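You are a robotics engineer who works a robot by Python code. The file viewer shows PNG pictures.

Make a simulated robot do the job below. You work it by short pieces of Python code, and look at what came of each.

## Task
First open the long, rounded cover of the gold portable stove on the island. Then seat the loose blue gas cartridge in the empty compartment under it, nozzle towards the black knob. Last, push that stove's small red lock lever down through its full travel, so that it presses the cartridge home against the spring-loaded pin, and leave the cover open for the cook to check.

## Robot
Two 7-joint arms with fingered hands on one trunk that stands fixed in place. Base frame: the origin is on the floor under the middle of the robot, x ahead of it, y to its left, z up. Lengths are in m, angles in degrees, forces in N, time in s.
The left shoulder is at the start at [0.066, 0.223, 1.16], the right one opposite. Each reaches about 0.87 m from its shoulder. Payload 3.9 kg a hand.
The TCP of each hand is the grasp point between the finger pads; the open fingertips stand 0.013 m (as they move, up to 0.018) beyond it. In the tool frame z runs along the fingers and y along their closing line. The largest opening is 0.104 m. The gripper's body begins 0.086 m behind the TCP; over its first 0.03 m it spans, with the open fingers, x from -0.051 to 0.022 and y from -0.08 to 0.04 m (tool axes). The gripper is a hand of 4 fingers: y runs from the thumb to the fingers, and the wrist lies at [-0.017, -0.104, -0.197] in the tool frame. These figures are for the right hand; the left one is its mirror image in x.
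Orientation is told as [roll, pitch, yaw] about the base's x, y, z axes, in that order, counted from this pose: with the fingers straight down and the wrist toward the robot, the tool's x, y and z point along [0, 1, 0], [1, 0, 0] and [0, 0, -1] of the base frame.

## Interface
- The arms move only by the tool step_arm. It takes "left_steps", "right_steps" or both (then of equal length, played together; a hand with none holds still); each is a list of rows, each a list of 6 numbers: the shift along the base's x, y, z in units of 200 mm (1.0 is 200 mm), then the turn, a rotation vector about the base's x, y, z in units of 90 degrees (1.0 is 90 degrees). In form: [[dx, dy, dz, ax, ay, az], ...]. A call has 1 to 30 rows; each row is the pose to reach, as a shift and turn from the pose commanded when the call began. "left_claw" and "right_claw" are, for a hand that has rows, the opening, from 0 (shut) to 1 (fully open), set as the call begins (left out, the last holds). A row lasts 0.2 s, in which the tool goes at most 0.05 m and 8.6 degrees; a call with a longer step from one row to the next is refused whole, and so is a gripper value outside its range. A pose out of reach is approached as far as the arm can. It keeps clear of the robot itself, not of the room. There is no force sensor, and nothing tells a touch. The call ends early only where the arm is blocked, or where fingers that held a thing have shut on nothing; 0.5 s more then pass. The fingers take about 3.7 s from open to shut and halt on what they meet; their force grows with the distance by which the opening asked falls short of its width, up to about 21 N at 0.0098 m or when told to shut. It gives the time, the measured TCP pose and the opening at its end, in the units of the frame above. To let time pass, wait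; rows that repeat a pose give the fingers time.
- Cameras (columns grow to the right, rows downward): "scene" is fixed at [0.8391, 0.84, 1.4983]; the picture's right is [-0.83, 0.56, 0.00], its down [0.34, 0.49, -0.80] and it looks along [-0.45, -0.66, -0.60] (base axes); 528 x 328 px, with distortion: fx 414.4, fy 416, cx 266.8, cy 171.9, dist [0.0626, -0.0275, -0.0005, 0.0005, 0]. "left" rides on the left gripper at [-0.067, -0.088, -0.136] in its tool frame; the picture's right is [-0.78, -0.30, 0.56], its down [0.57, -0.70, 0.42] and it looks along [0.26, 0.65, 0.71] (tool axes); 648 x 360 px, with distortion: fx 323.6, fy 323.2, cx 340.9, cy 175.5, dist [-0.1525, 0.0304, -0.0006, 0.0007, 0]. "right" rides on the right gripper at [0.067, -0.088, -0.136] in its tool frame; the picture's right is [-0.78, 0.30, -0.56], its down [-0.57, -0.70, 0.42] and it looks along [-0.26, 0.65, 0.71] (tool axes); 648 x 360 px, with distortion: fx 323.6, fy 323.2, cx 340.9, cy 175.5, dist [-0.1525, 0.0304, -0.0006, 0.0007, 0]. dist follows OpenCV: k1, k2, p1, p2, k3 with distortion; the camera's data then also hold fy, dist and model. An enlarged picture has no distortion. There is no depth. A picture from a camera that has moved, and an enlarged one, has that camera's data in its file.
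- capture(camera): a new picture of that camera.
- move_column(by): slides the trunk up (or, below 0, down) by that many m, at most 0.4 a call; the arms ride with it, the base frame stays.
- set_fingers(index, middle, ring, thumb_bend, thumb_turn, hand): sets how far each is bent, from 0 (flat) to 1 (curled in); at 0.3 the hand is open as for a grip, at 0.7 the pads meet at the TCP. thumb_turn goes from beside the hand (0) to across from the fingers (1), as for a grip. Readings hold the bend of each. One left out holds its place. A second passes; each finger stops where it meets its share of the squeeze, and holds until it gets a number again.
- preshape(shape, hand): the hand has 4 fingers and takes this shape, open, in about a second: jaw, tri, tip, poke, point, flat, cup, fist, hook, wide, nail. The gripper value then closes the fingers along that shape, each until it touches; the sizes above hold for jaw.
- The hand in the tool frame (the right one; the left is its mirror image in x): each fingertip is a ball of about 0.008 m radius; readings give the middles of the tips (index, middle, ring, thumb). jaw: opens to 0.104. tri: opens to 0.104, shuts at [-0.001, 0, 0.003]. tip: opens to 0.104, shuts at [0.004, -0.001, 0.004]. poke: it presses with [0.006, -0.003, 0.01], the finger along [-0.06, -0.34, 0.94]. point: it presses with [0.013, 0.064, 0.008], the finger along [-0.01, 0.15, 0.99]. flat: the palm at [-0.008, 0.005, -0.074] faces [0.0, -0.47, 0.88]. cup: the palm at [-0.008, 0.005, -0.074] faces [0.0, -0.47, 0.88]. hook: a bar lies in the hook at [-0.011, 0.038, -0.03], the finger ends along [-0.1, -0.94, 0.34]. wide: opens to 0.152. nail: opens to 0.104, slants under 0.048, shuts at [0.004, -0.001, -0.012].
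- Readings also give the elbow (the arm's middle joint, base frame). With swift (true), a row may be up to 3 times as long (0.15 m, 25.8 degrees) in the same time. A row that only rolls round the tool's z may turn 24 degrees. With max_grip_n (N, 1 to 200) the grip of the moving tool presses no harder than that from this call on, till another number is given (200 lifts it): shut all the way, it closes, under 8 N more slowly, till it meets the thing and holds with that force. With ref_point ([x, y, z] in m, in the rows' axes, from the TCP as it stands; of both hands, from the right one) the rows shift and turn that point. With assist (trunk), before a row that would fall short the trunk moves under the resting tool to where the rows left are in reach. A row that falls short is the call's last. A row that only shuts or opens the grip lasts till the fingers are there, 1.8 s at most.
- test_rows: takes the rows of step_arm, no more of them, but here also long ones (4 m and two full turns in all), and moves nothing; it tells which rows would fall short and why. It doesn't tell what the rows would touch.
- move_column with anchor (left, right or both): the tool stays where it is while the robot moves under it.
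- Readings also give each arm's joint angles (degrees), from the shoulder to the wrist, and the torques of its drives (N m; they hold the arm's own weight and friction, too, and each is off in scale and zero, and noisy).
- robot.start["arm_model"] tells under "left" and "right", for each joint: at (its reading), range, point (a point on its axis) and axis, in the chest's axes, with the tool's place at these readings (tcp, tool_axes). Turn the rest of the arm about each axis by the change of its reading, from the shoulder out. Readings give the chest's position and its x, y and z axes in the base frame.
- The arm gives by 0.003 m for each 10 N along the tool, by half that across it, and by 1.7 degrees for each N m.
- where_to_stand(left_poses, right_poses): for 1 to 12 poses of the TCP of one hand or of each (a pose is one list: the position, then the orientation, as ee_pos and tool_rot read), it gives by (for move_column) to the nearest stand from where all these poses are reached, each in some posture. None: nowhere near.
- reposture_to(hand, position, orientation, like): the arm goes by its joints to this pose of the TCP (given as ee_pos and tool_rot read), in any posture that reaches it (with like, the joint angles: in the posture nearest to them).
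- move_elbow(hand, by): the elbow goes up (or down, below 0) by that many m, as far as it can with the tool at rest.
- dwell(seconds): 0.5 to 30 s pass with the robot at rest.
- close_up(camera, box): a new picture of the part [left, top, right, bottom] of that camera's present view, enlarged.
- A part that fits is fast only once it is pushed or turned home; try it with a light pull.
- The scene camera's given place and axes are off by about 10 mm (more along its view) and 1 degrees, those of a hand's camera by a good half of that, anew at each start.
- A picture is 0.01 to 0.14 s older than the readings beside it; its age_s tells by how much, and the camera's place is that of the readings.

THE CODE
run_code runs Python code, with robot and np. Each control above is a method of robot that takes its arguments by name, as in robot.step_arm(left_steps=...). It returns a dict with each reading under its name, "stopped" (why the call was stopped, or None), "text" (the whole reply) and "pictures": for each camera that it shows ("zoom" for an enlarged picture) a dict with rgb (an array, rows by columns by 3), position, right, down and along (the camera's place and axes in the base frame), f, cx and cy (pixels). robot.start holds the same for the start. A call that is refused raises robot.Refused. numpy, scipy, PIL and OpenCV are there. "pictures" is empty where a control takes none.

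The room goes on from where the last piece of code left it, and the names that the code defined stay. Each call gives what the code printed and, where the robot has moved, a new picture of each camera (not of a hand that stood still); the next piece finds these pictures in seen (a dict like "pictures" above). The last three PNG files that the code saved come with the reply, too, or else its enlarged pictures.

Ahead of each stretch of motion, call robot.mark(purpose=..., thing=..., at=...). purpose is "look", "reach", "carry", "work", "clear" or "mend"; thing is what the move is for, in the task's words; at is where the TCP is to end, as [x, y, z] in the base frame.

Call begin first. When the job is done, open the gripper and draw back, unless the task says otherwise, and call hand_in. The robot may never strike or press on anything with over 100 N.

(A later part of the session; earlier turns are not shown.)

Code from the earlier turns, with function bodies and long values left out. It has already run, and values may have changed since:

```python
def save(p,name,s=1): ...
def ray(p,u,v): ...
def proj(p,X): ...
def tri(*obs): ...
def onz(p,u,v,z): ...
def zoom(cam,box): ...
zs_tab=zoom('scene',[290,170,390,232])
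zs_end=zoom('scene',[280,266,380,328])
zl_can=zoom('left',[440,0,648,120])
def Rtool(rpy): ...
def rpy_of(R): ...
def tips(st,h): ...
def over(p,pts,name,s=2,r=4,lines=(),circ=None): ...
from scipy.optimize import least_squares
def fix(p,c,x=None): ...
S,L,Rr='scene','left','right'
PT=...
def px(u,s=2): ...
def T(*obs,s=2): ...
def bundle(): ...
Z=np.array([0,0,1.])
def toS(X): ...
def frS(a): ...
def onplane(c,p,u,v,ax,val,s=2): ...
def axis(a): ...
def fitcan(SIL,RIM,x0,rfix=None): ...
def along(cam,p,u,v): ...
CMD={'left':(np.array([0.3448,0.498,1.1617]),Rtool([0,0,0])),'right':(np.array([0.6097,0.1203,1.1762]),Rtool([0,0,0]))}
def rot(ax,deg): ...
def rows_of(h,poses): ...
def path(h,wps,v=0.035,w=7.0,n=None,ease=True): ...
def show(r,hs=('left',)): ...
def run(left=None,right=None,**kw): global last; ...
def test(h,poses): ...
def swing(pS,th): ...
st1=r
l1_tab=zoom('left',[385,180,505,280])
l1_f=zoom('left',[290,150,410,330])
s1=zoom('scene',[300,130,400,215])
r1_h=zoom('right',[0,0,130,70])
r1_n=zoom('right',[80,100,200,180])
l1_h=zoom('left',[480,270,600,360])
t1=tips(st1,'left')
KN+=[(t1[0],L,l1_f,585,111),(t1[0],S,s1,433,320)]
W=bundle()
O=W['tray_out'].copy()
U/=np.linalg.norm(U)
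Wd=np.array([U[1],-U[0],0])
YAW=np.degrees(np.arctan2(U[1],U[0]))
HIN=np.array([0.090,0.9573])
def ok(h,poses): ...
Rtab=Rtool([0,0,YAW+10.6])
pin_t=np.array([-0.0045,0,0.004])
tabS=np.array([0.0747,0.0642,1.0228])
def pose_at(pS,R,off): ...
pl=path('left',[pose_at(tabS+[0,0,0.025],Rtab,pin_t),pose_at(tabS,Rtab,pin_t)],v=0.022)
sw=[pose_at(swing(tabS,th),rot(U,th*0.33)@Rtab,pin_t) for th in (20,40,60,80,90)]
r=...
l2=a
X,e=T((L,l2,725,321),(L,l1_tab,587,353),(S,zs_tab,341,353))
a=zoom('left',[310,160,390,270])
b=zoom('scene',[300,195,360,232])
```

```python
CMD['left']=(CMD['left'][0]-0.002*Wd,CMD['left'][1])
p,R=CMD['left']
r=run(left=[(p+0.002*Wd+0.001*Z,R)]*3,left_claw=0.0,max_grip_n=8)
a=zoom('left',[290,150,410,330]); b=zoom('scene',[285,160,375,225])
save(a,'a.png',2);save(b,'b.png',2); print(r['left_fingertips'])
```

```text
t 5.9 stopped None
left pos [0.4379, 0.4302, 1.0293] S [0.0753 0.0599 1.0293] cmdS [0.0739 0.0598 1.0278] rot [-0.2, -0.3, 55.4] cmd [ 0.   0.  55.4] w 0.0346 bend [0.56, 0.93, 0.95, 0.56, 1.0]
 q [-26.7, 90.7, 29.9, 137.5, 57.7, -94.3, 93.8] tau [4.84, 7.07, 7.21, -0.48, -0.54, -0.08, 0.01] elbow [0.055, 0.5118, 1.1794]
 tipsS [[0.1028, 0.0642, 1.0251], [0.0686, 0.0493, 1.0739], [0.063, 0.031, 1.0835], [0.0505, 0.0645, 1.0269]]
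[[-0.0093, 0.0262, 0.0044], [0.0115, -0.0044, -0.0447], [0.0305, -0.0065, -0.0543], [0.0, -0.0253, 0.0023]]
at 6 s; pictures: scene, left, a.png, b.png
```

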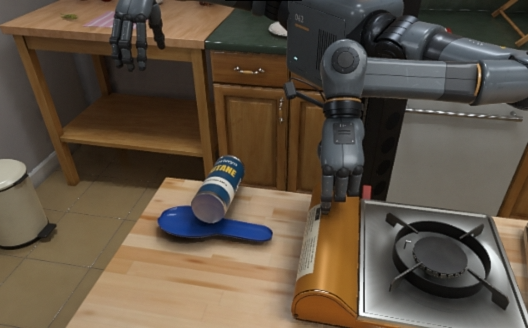

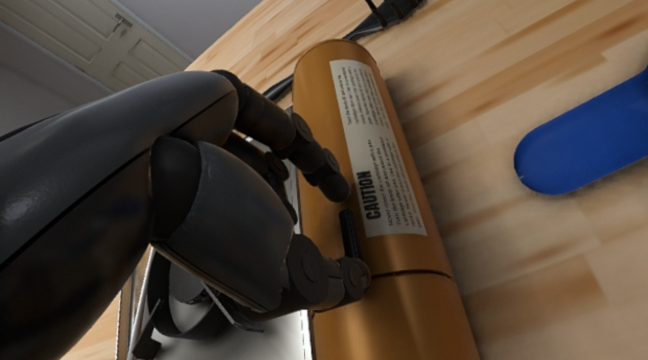

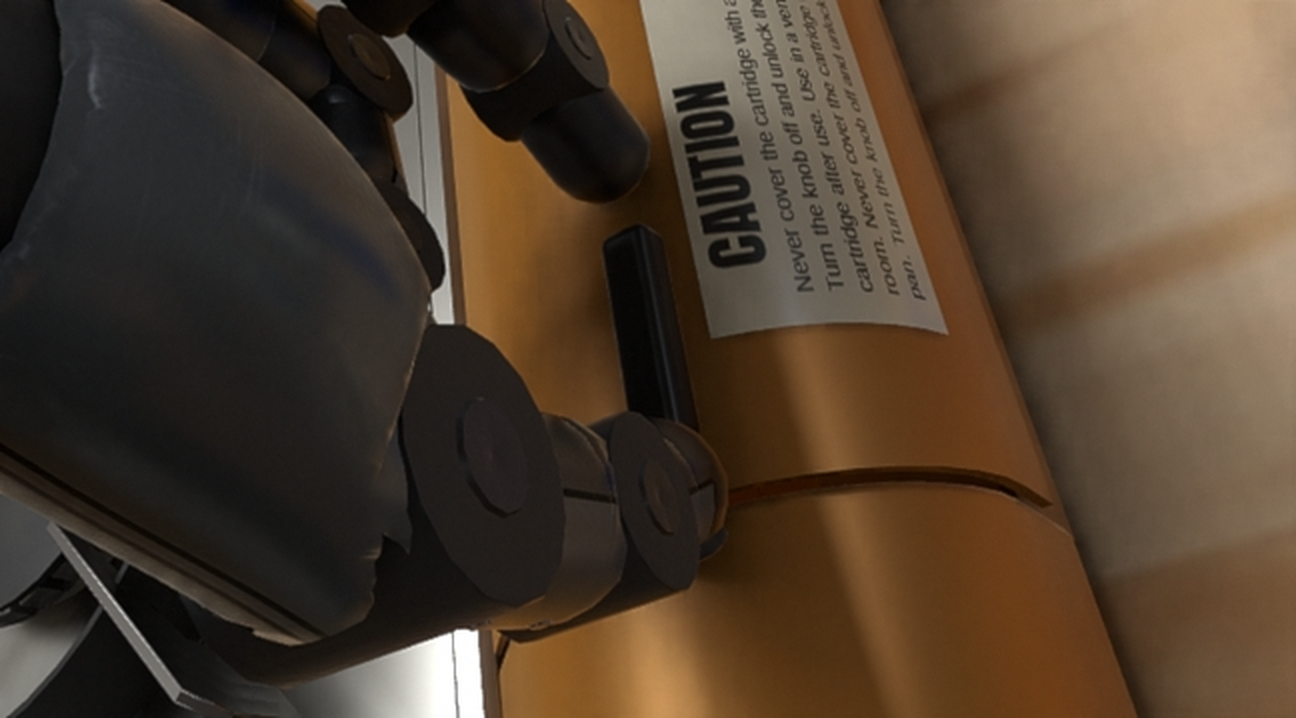

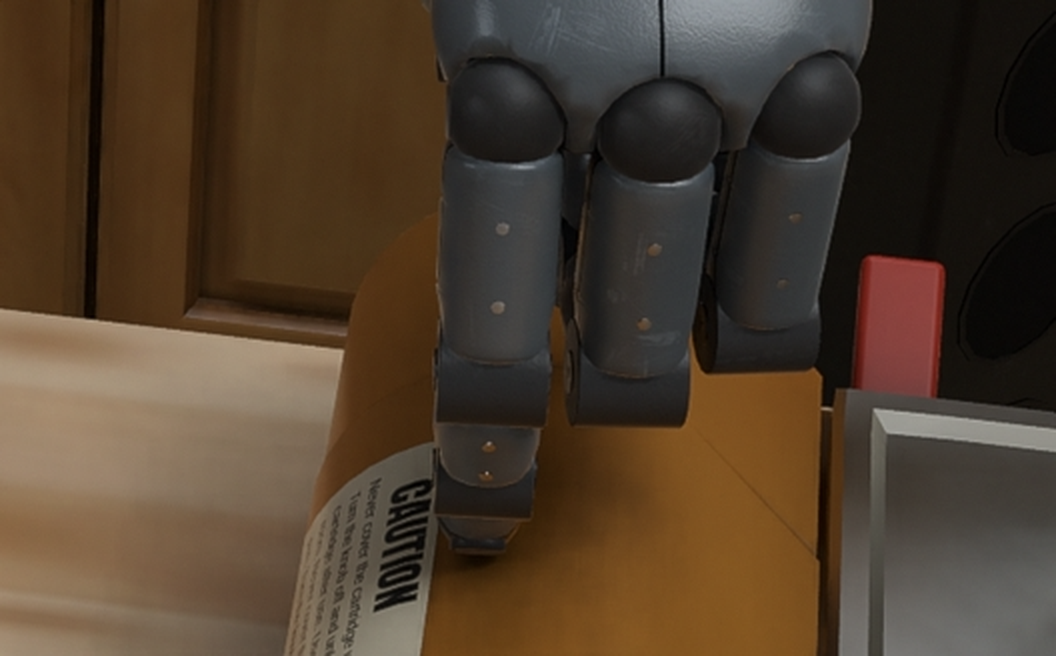

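```python
import time; time.sleep(1)
c=robot.capture(camera='left'); print(c['text'][:900])
a=zoom('left',[290,150,410,330]); save(a,'a.png',2)
```

```text
taken
at 6 s; pictures: a.png
```

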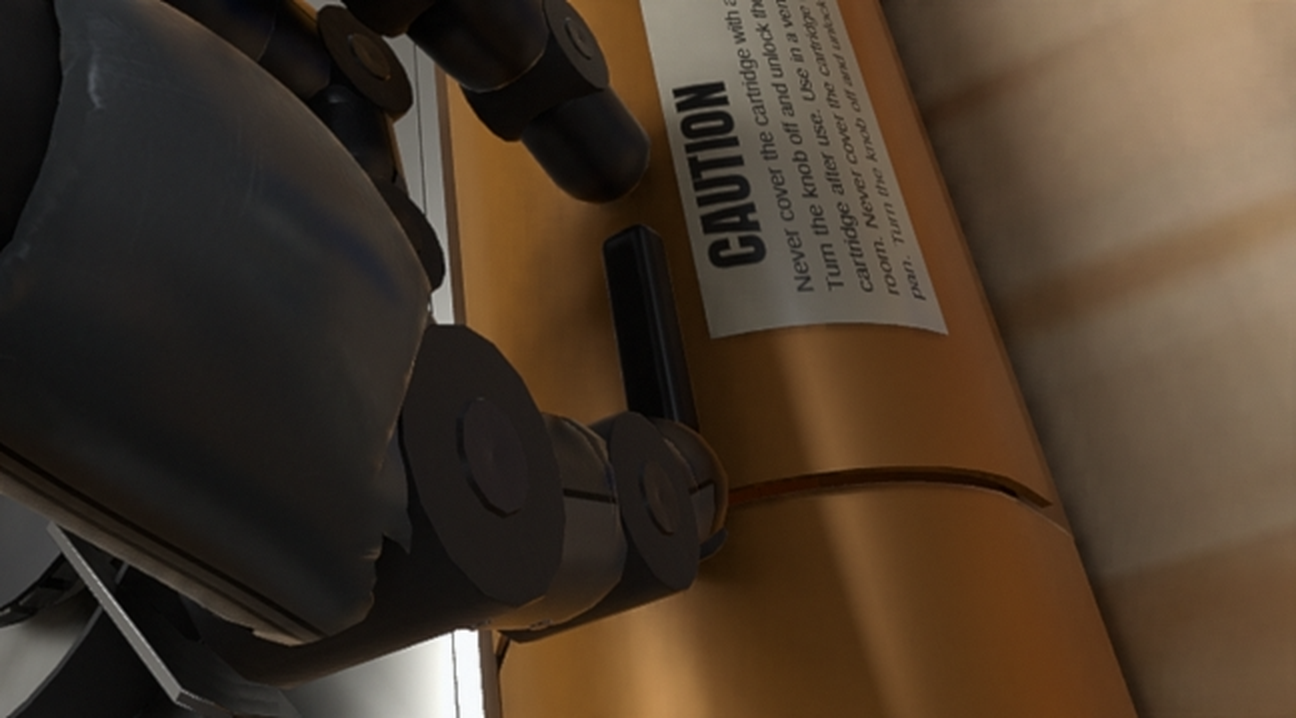

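```python
p,R=CMD['left']
r=run(left=[(p-0.0022*U+0.0007*Z,R)]*2,left_claw=0.0,max_grip_n=10)
a=zoom('left',[290,150,410,330]); b=zoom('scene',[285,160,375,225])
save(a,'a.png',2);save(b,'b.png',2); print(r['left_fingertips'])
```

```text
t 6.8 stopped None
left pos [0.4362, 0.4275, 1.0284] S [0.0722 0.0606 1.0284] cmdS [0.0717 0.0598 1.0285] rot [-0.2, -0.2, 55.4] cmd [ 0.   0.  55.4] w 0.0253 bend [0.61, 0.95, 0.97, 0.6, 1.0]
 q [-26.7, 90.5, 30.1, 137.7, 57.9, -94.5, 93.9] tau [4.98, 7.72, 7.04, 0.11, -0.37, -0.36, -0.14] elbow [0.0527, 0.5146, 1.1788]
 tipsS [[0.094, 0.065, 1.0245], [0.0675, 0.0497, 1.076], [0.0599, 0.0328, 1.0853], [0.0534, 0.0637, 1.026]]
[[-0.0083, 0.0206, 0.004], [0.0114, -0.0025, -0.0476], [0.0294, -0.0068, -0.057], [0.0004, -0.0191, 0.0023]]
at 7 s; pictures: scene, left, a.png, b.png
```

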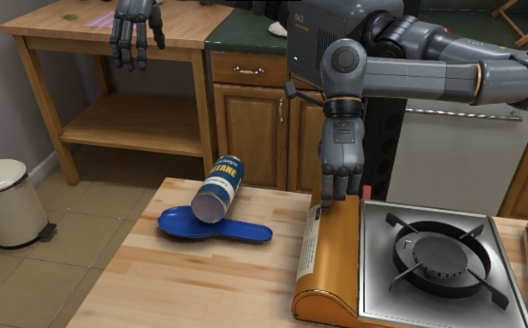

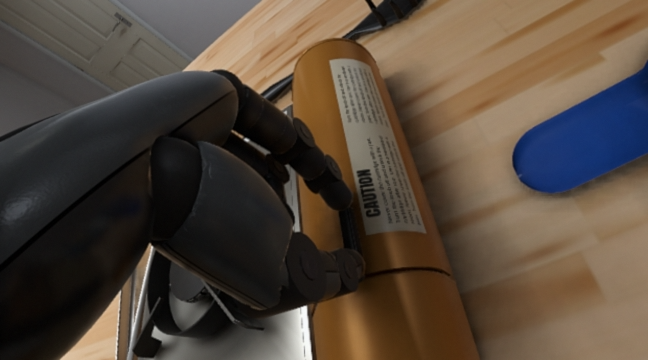

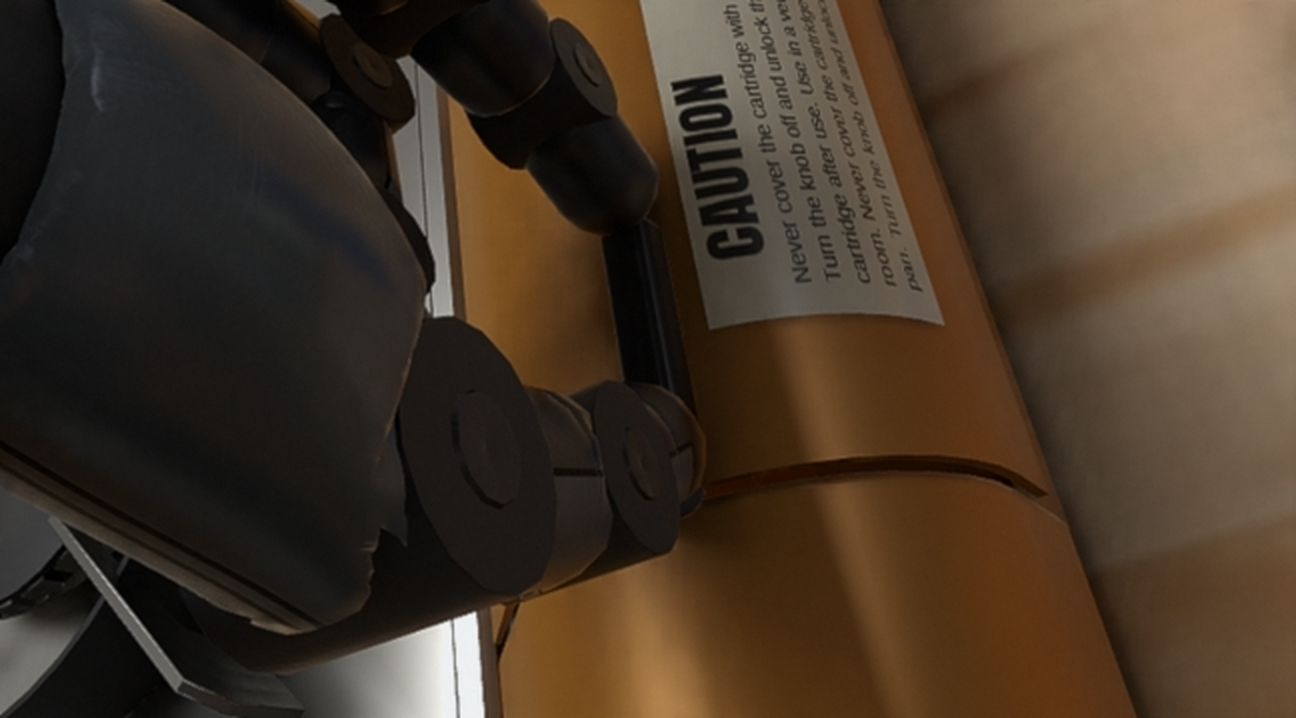

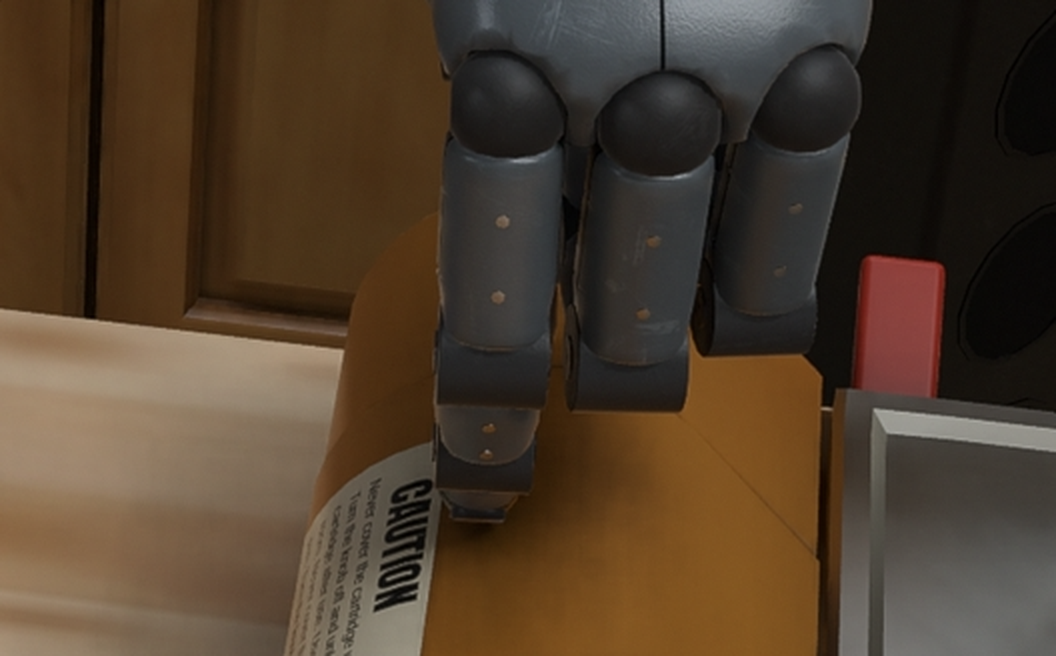

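```python
p,R=CMD['left']
piv=np.array([0.0737,0.0645,1.0215]); piv_t=R.T@(frS(piv)-p)
def cov(th,tilt): return pose_at(swing(piv,th),rot(U,tilt)@Rtab,piv_t)
sw=[cov(th,th*0.4) for th in (3,8,15,22,29,35,40)]
for th,ti in ((40,16),(80,30),(90,30),(100,30)):
    q,Rq=cov(th,ti); print(th,toS(q),'cam',toS(q+Rq@np.array([-0.067,-0.088,-0.136])))
if ok('left',sw):
    robot.mark(purpose='work',thing="stove's cover",at=list(map(float,cov(90,30)[0])))
    r=run(left=sw)
    a=zoom('left',[270,130,430,350]); b=zoom('scene',[240,170,400,328])
    save(a,'a.png',2);save(b,'b.png',2)
```

```text
40 [0.0717 0.1091 1.0309] cam [-0.0025  0.2255  1.139 ]
80 [0.0717 0.1482 1.002 ] cam [-0.0025  0.2873  1.0787]
90 [0.0717 0.1536 0.9912] cam [-0.0025  0.2927  1.068 ]
100 [0.0717 0.1571 0.9797] cam [-0.0025  0.2961  1.0564]
t 8.7 stopped None
left pos [0.4741, 0.3907, 1.0352] S [0.0732 0.1134 1.0352] cmdS [0.0717 0.1091 1.0309] rot [15.7, -3.5, 55.0] cmd [15.7 -2.9 55. ] w 0.0202 bend [0.64, 1.0, 1.0, 0.62, 1.0]
 q [-28.5, 131.1, 27.0, 127.9, 79.7, -85.7, 103.7] tau [5.49, 2.68, 3.72, -0.68, 0.82, -0.26, -0.08] elbow [0.1444, 0.4369, 1.3354]
 tipsS [[0.0907, 0.1174, 1.0301], [0.0681, 0.1194, 1.0931], [0.063, 0.1036, 1.1047], [0.0602, 0.1149, 1.0341]]
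at 9 s; pictures: scene, left, a.png, b.png
```

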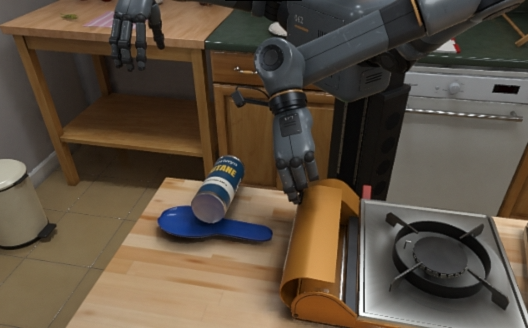

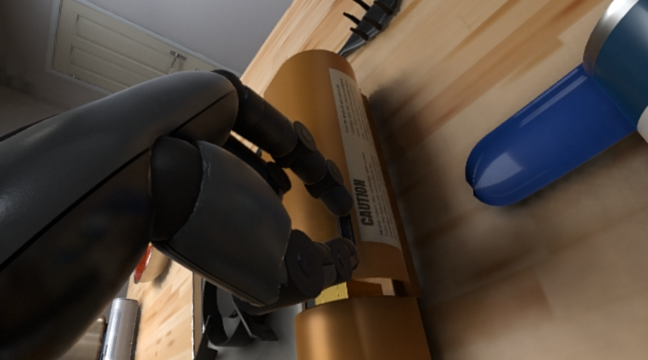

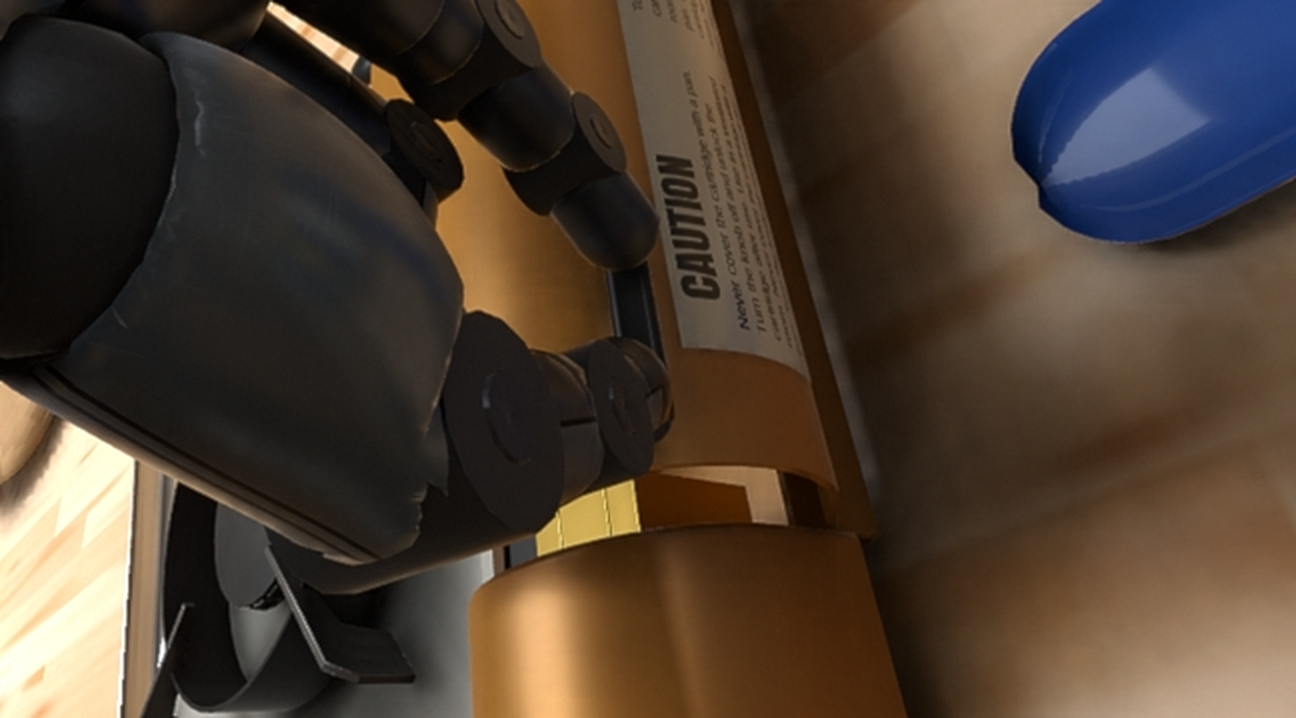

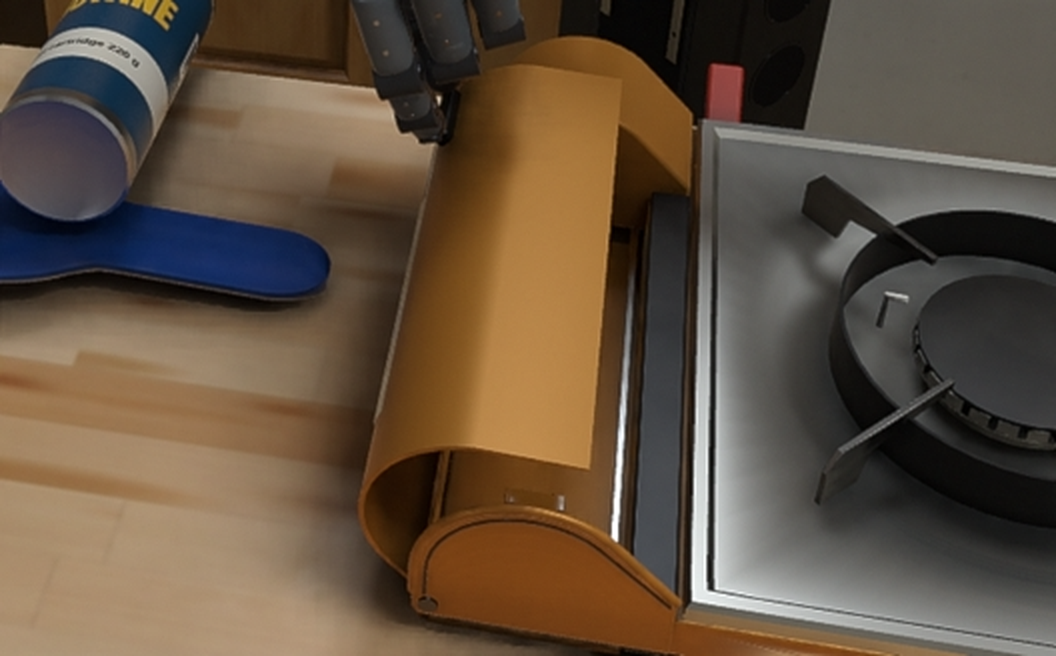

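```python
def cov_angle(p,u,v,uu):
    X=onplane(S,p,u,v,0,uu); d=X[1:]-HIN; d0=np.array([0.0041,0.9778])-HIN
    return X,np.linalg.norm(d),np.degrees(np.arctan2(d0[1],d0[0])-np.arctan2(d[1],d[0]))
print(cov_angle(b,590,468,0.2615),cov_angle(b,590,468,0.2634),cov_angle(b,621,79,0.0525),np.linalg.norm(np.array([0.0041,0.9778])-HIN))
print(T((L,a,683,347),(L,a,683,347.1)) if 0 else onplane(L,a,683,347,0,0.073))
b2=zoom('scene',[270,175,330,215]); a2=zoom('left',[310,185,390,290])
save(b2,'a.png',2);save(a2,'b.png',2)
test('left',[cov(th,ti) for th,ti in ((50,19),(60,22),(70,25),(80,28),(90,30))])
```

```text
(array([0.2615, 0.0405, 1.0357]), np.float64(0.0927173756168888), np.float64(44.292309452501954)) (array([0.2634, 0.0406, 1.038 ]), np.float64(0.0945977364083549), np.float64(45.07255569799407)) (array([0.0525, 0.0411, 1.0353]), np.float64(0.09204435524136431), np.float64(44.49637840622516)) 0.08831228680087498
[0.073  0.1157 1.0157]
every row is in reach
left fingertips at the last pose, as now bent (base frame): [[0.516, 0.371, 0.985], [0.513, 0.344, 1.046], [0.5, 0.348, 1.061], [0.494, 0.351, 0.99]]
at 9 s; pictures: scene, a.png, b.png
```

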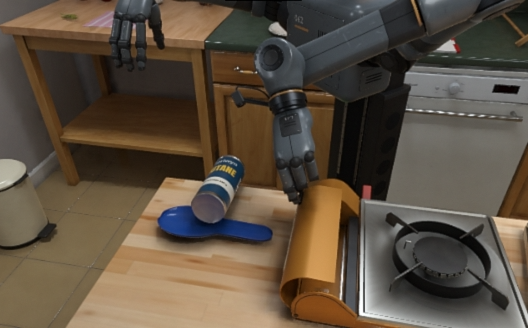

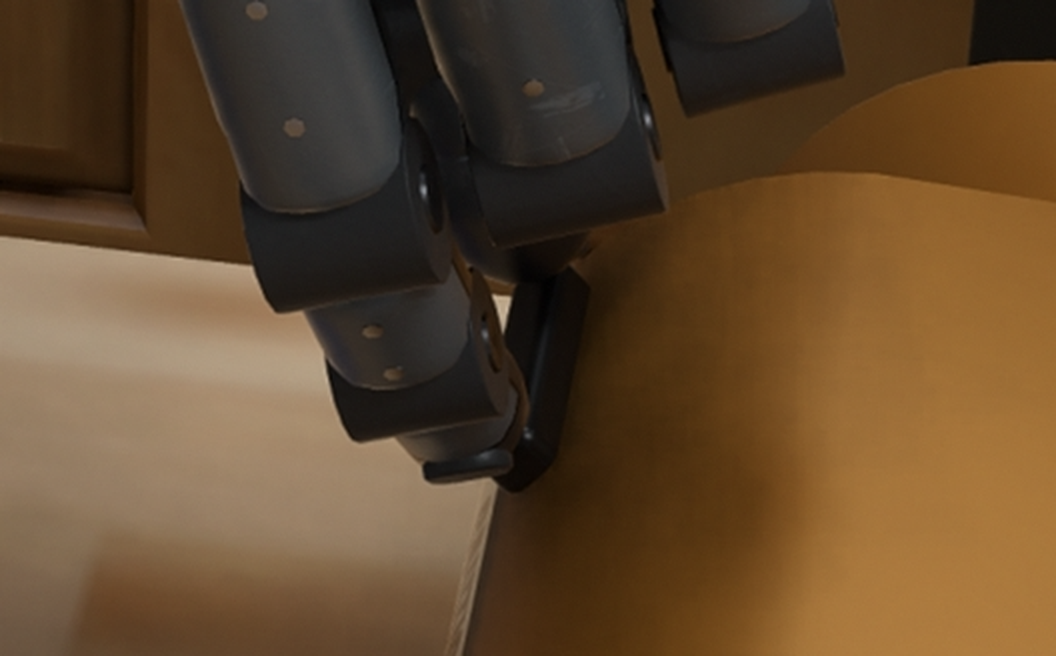

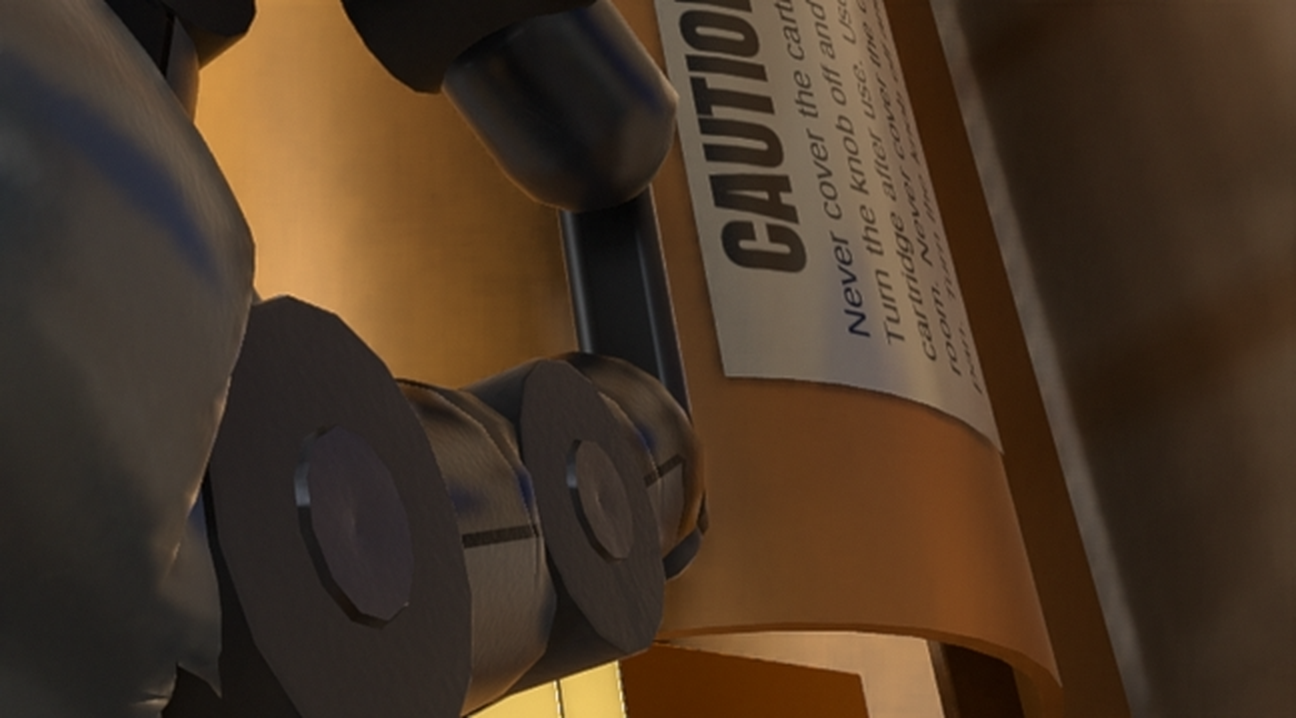

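```python
lab0=toS(W['label']); labO0=toS(T((L,l2,962,317),(L,l1_tab,824,280),(Rr,r1_h,835,11))[0]); print('label outer',labO0,T((L,l2,962,317),(L,l1_tab,824,280),(Rr,r1_h,835,11))[1])
e0=onplane(S,zs_end,803,497,2,0.9785); print('edge back',e0)
e1=onplane(S,zs_tab,727,481,2,0.9785); print('edge front',e1)
OB=[(lab0,L,a2,725,377),(labO0,L,a2,1001,455),(e0,S,b,590,468),(e1,S,b,621,79)]
def f(x):
    global HIN
    HIN=x[:2]; res=[]
    for X,c,p,u,v in OB:
        o,d=ray(fix(p,c),px(u),px(v)); Y=frS(swing(X,x[2]))-o; res+=list(Y-d*(Y@d))
    return np.array(res)
s=least_squares(f,[0.095,0.958,42],x_scale=[0.01,0.01,10]);print(s.x,(s.fun*1000).round(1));HIN=s.x[:2].copy();th0=s.x[2]
def tabbox(th): 
    return [frS([swing([u,w,z],th) for u,w in ((0.059,0.061),(0.0905,0.061),(0.0905,0.0686),(0.059,0.0686),(0.059,0.061))]) for z in (1.0135,1.0208)]
over(fix(b2,S),tips(r,'left')[[0,3]],'a.png',lines=tabbox(th0),circ=0.008)
over(fix(a2,L),tips(r,'left')[[0,3]],'b.png',lines=tabbox(th0),circ=0.008)
over(fix(b,S),[W['tray_out'],W['tray_back'],frS([0.268,0.0898,0.9573])],'c.png')
```

```text
label outer [0.0734 0.096  0.9854] [0.0008, 0.0004, 0.0007]
edge back [0.2625 0.0046 0.9785]
edge front [0.0524 0.0045 0.9785]
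[ 0.0956  0.9606 42.9013] [-0.8  0.1  0.2 -0.1 -0.1 -0.1  0.9 -0.1 -0.5 -0.2 -0.1  0.3]
at 9 s; pictures: a.png, b.png, c.png
```

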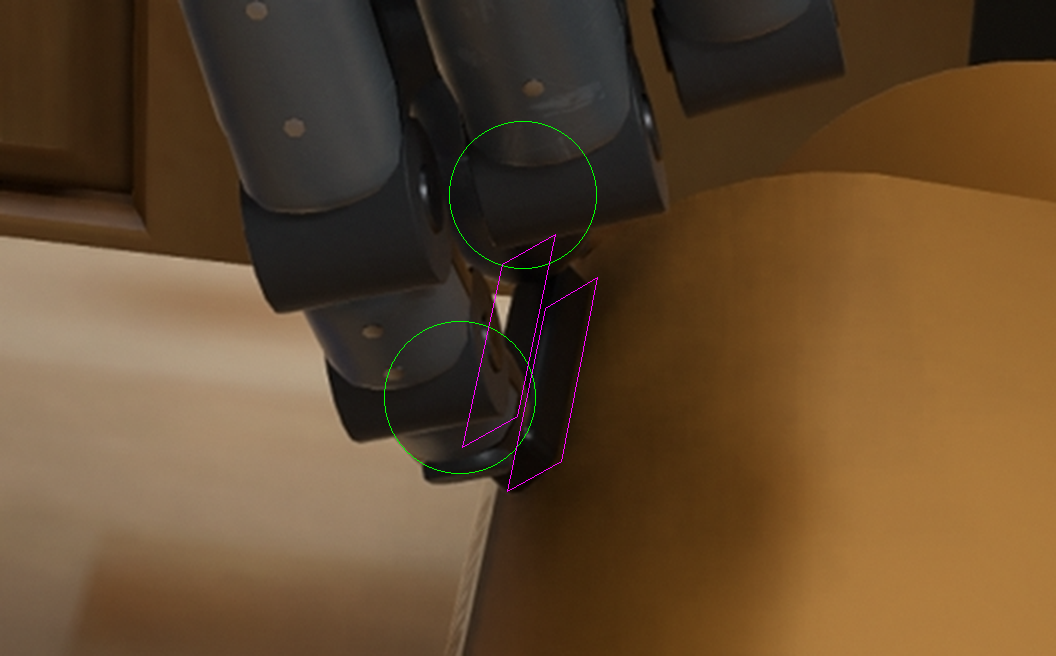

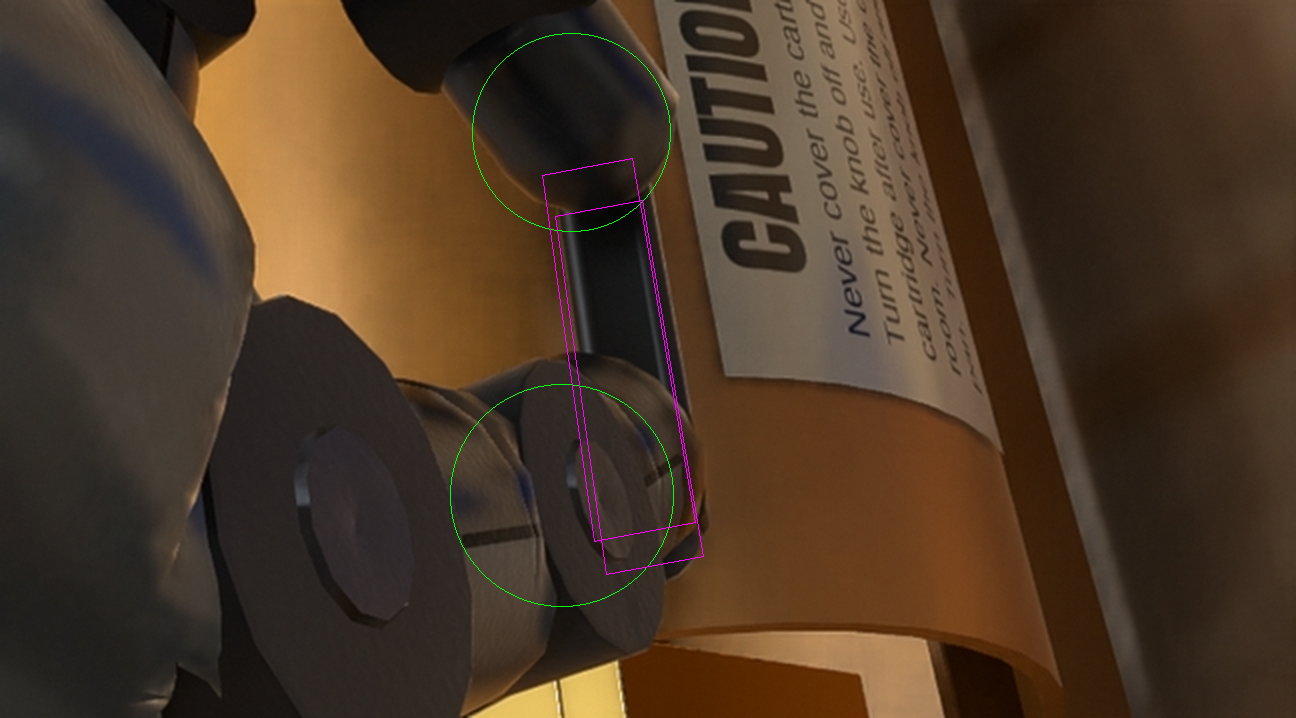

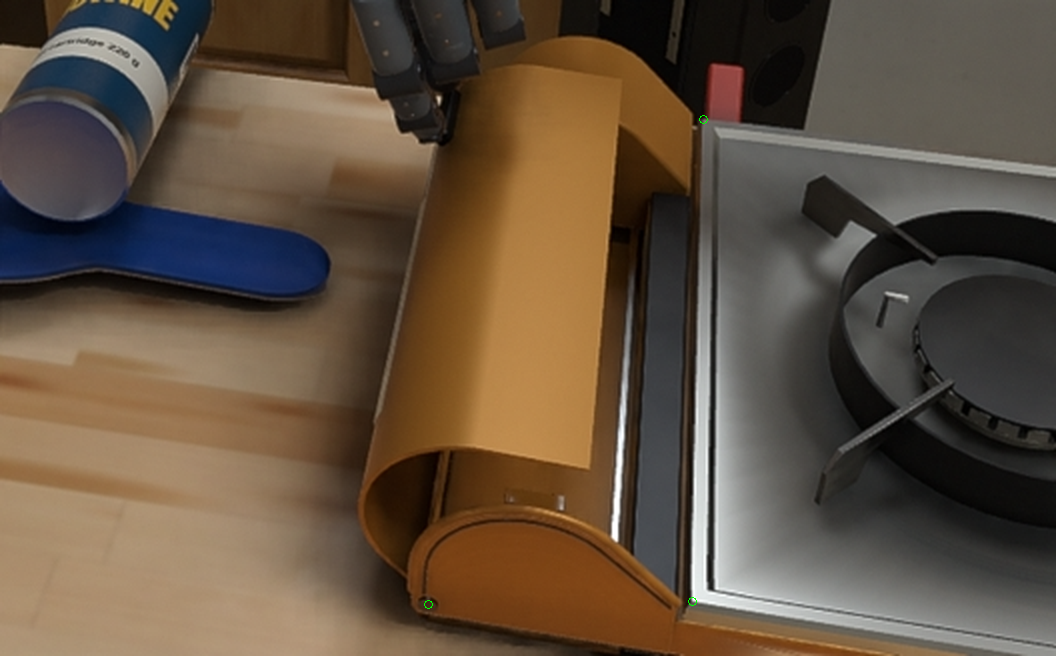

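```python
pm=np.array(r['left_ee_pos']); R=CMD['left'][1]
piv=np.array([0.075,0.0648,1.0215]); pv=swing(piv,th0); rad=np.r_[0,pv[1:]-HIN];rad/=np.linalg.norm(rad)
piv_t=R.T@(frS(pv)-pm)
piv=swing(pv-0.0018*rad,-th0)
sw=[cov(th,16+(th-43)*14/45) for th in (46,52,60,68,76,83,88)]
print([toS(q) for q,_ in sw])
if ok('left',sw):
    r=run(left=sw)
    a=zoom('left',[270,130,430,350]); b=zoom('scene',[240,170,400,328])
    save(a,'a.png',2);save(b,'b.png',2)
```

```text
[array([0.0732, 0.1165, 1.0324]), array([0.0732, 0.1232, 1.0298]), array([0.0732, 0.1317, 1.0253]), array([0.0732, 0.1395, 1.0197]), array([0.0732, 0.1464, 1.0131]), array([0.0732, 0.1517, 1.0066]), array([0.0732, 0.155 , 1.0017])]
t 10.5 stopped None
left pos [0.5053, 0.3617, 1.0012] S [0.0749 0.156  1.0012] cmdS [0.0732 0.155  1.0017] rot [29.6, -5.2, 53.8] cmd [29.6 -5.3 54. ] w 0.0197 bend [0.64, 1.0, 1.0, 0.63, 1.0]
 q [-57.6, 146.6, 49.9, 113.3, 81.0, -94.7, 102.0] tau [12.55, -0.99, 6.57, -2.89, -0.85, -0.84, 0.03] elbow [0.2321, 0.3946, 1.3147]
 tipsS [[0.0918, 0.1588, 0.9956], [0.0704, 0.1757, 1.056], [0.0655, 0.1632, 1.0711], [0.0609, 0.1571, 0.9989]]
at 10 s; pictures: scene, left, a.png, b.png
```

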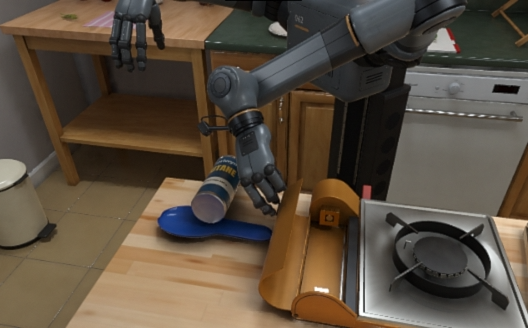

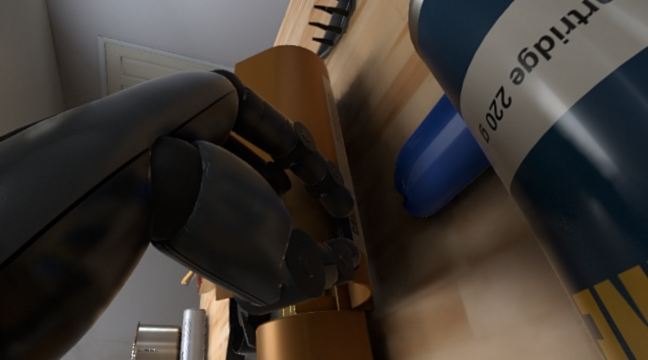

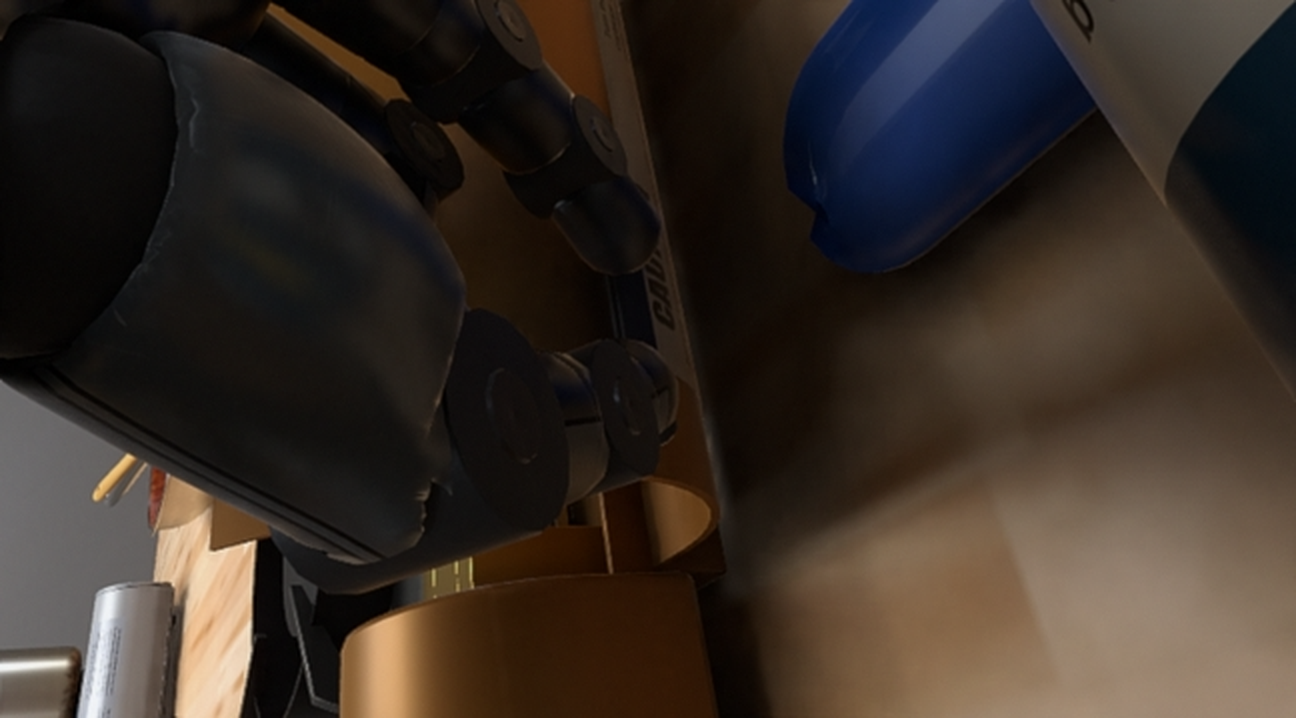

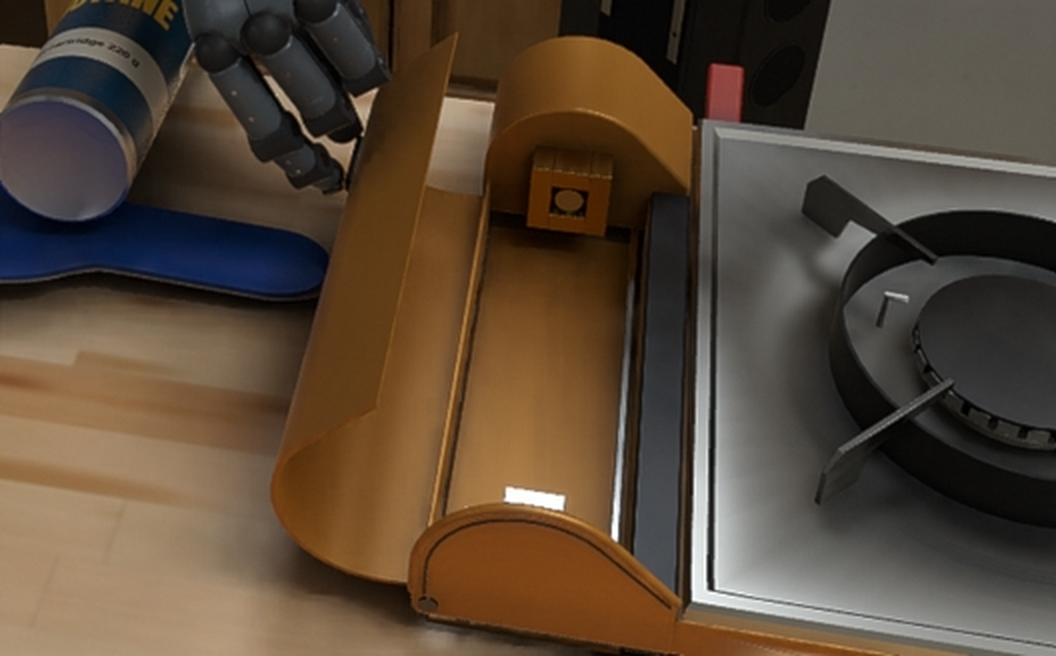

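```python
def cov_angle(p,u,v,uu):
    X=onplane(S,p,u,v,0,uu); d=X[1:]-HIN; d0=np.array([0.0045,0.9785])-HIN
    return X,np.linalg.norm(d),np.degrees(np.arctan2(d0[1],d0[0])-np.arctan2(d[1],d[0]))
print(cov_angle(b,376,409,0.2625),cov_angle(b,458,32,0.0524))
s3=b
s3a=zoom('scene',[295,190,375,240]); s3b=zoom('scene',[285,265,365,315])
save(s3a,'a.png',2);save(s3b,'b.png',2)
test('left',[cov(95,33),cov(100,36),cov(105,38)])
```

```text
(array([0.2625, 0.1116, 1.0497]), np.float64(0.09048323251418242), np.float64(89.02289842468329)) (array([0.0524, 0.1111, 1.0499]), np.float64(0.09063170182682241), np.float64(88.70528518726151))
left hand would fall short: row 2, 3 (row 2: joint 1, 2 at its end (1 is at the shoulder); short by 0.007 m and 3.0 degrees; another posture of the arm reaches the last pose; with assist the robot looks for a place from which the rows are in reach)
left fingertips at the last pose, as now bent (base frame): [[0.523, 0.365, 0.977], [0.526, 0.333, 1.034], [0.515, 0.336, 1.051], [0.501, 0.344, 0.98]]
at 10 s; pictures: scene, a.png, b.png
```

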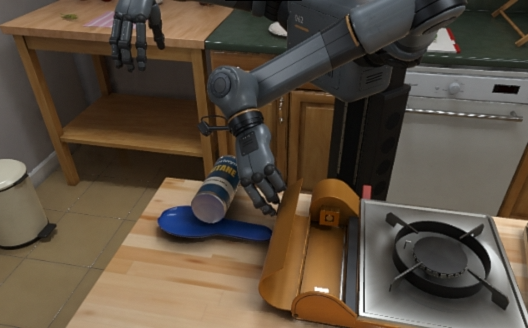

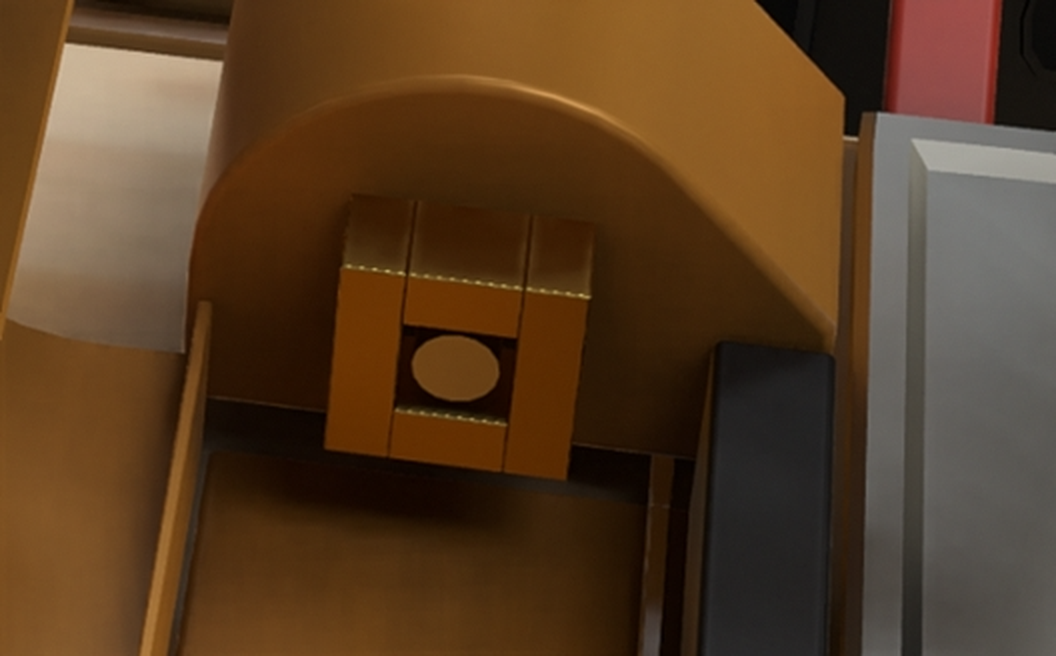

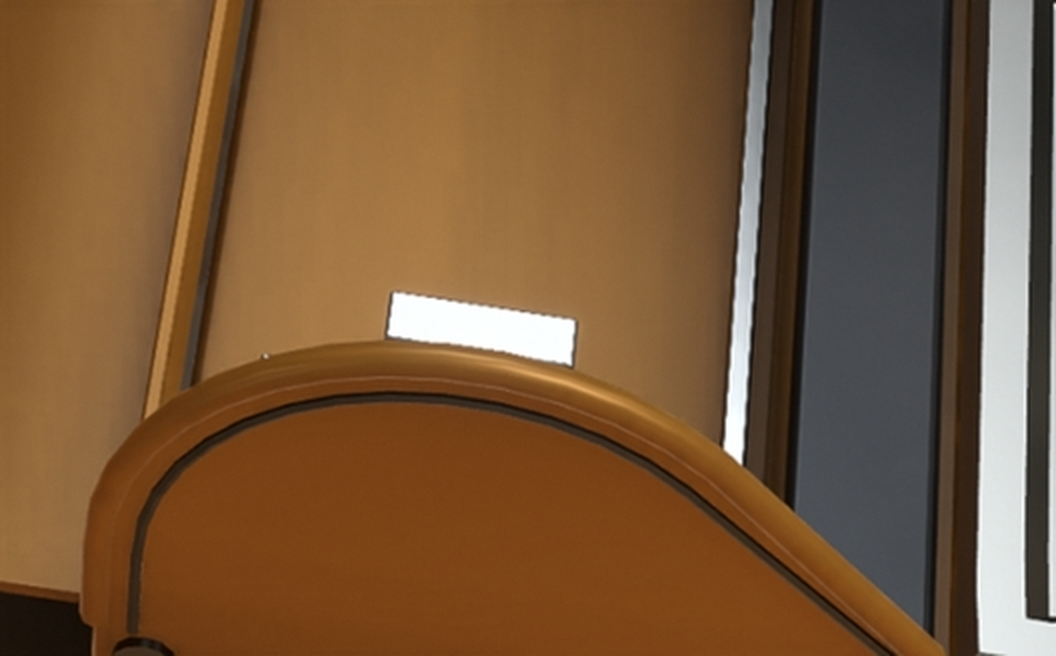

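```python
sw=[cov(92,32),cov(95,33)]
if ok('left',sw):
    r=run(left=sw)
    b=zoom('scene',[240,170,400,328]); save(b,'a.png',2); s4=b
    p,R=CMD['left']
    q=p+0.014*Wd+0.016*Z
    robot.mark(purpose='clear',thing="stove's cover",at=list(map(float,q)))
    pl=[(p+0.001*Wd,R),(p+0.003*Wd+0.001*Z,R),(p+0.008*Wd+0.007*Z,rot(U,-1)@R),(q,rot(U,-3)@R)]
    if ok('left',pl):
        r=run(left=pl,left_claw=0.55)
        b=zoom('scene',[240,170,400,328]); save(b,'b.png',2)
```

```text
t 11.3 stopped None
left pos [0.5046, 0.3583, 0.996] S [0.072  0.1579 0.996 ] cmdS [0.0732 0.1589 0.9943] rot [32.3, -5.5, 53.8] cmd [32.6 -5.7 53.7] w 0.0172 bend [0.72, 1.0, 1.0, 0.64, 1.0]
 q [-66.2, 146.7, 58.2, 110.9, 77.7, -100.2, 100.7] tau [12.98, -3.58, 6.92, -3.45, -1.46, -0.73, 0.2] elbow [0.2431, 0.3968, 1.2916]
 tipsS [[0.0781, 0.1626, 0.9917], [0.0678, 0.1802, 1.0498], [0.0628, 0.1685, 1.0655], [0.0611, 0.1587, 0.9958]]
left hand would fall short: row 2 (row 2: joint 1, 2 at its end (1 is at the shoulder); short by 0.004 m and 0.0 degrees; another posture of the arm reaches the last pose; with assist the robot looks for a place from which the rows are in reach)
left fingertips at the last pose, as now bent (base frame): [[0.525, 0.349, 1.006], [0.528, 0.331, 1.065], [0.515, 0.335, 1.08], [0.511, 0.339, 1.009]]
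at 11 s; pictures: scene, left, a.png
```

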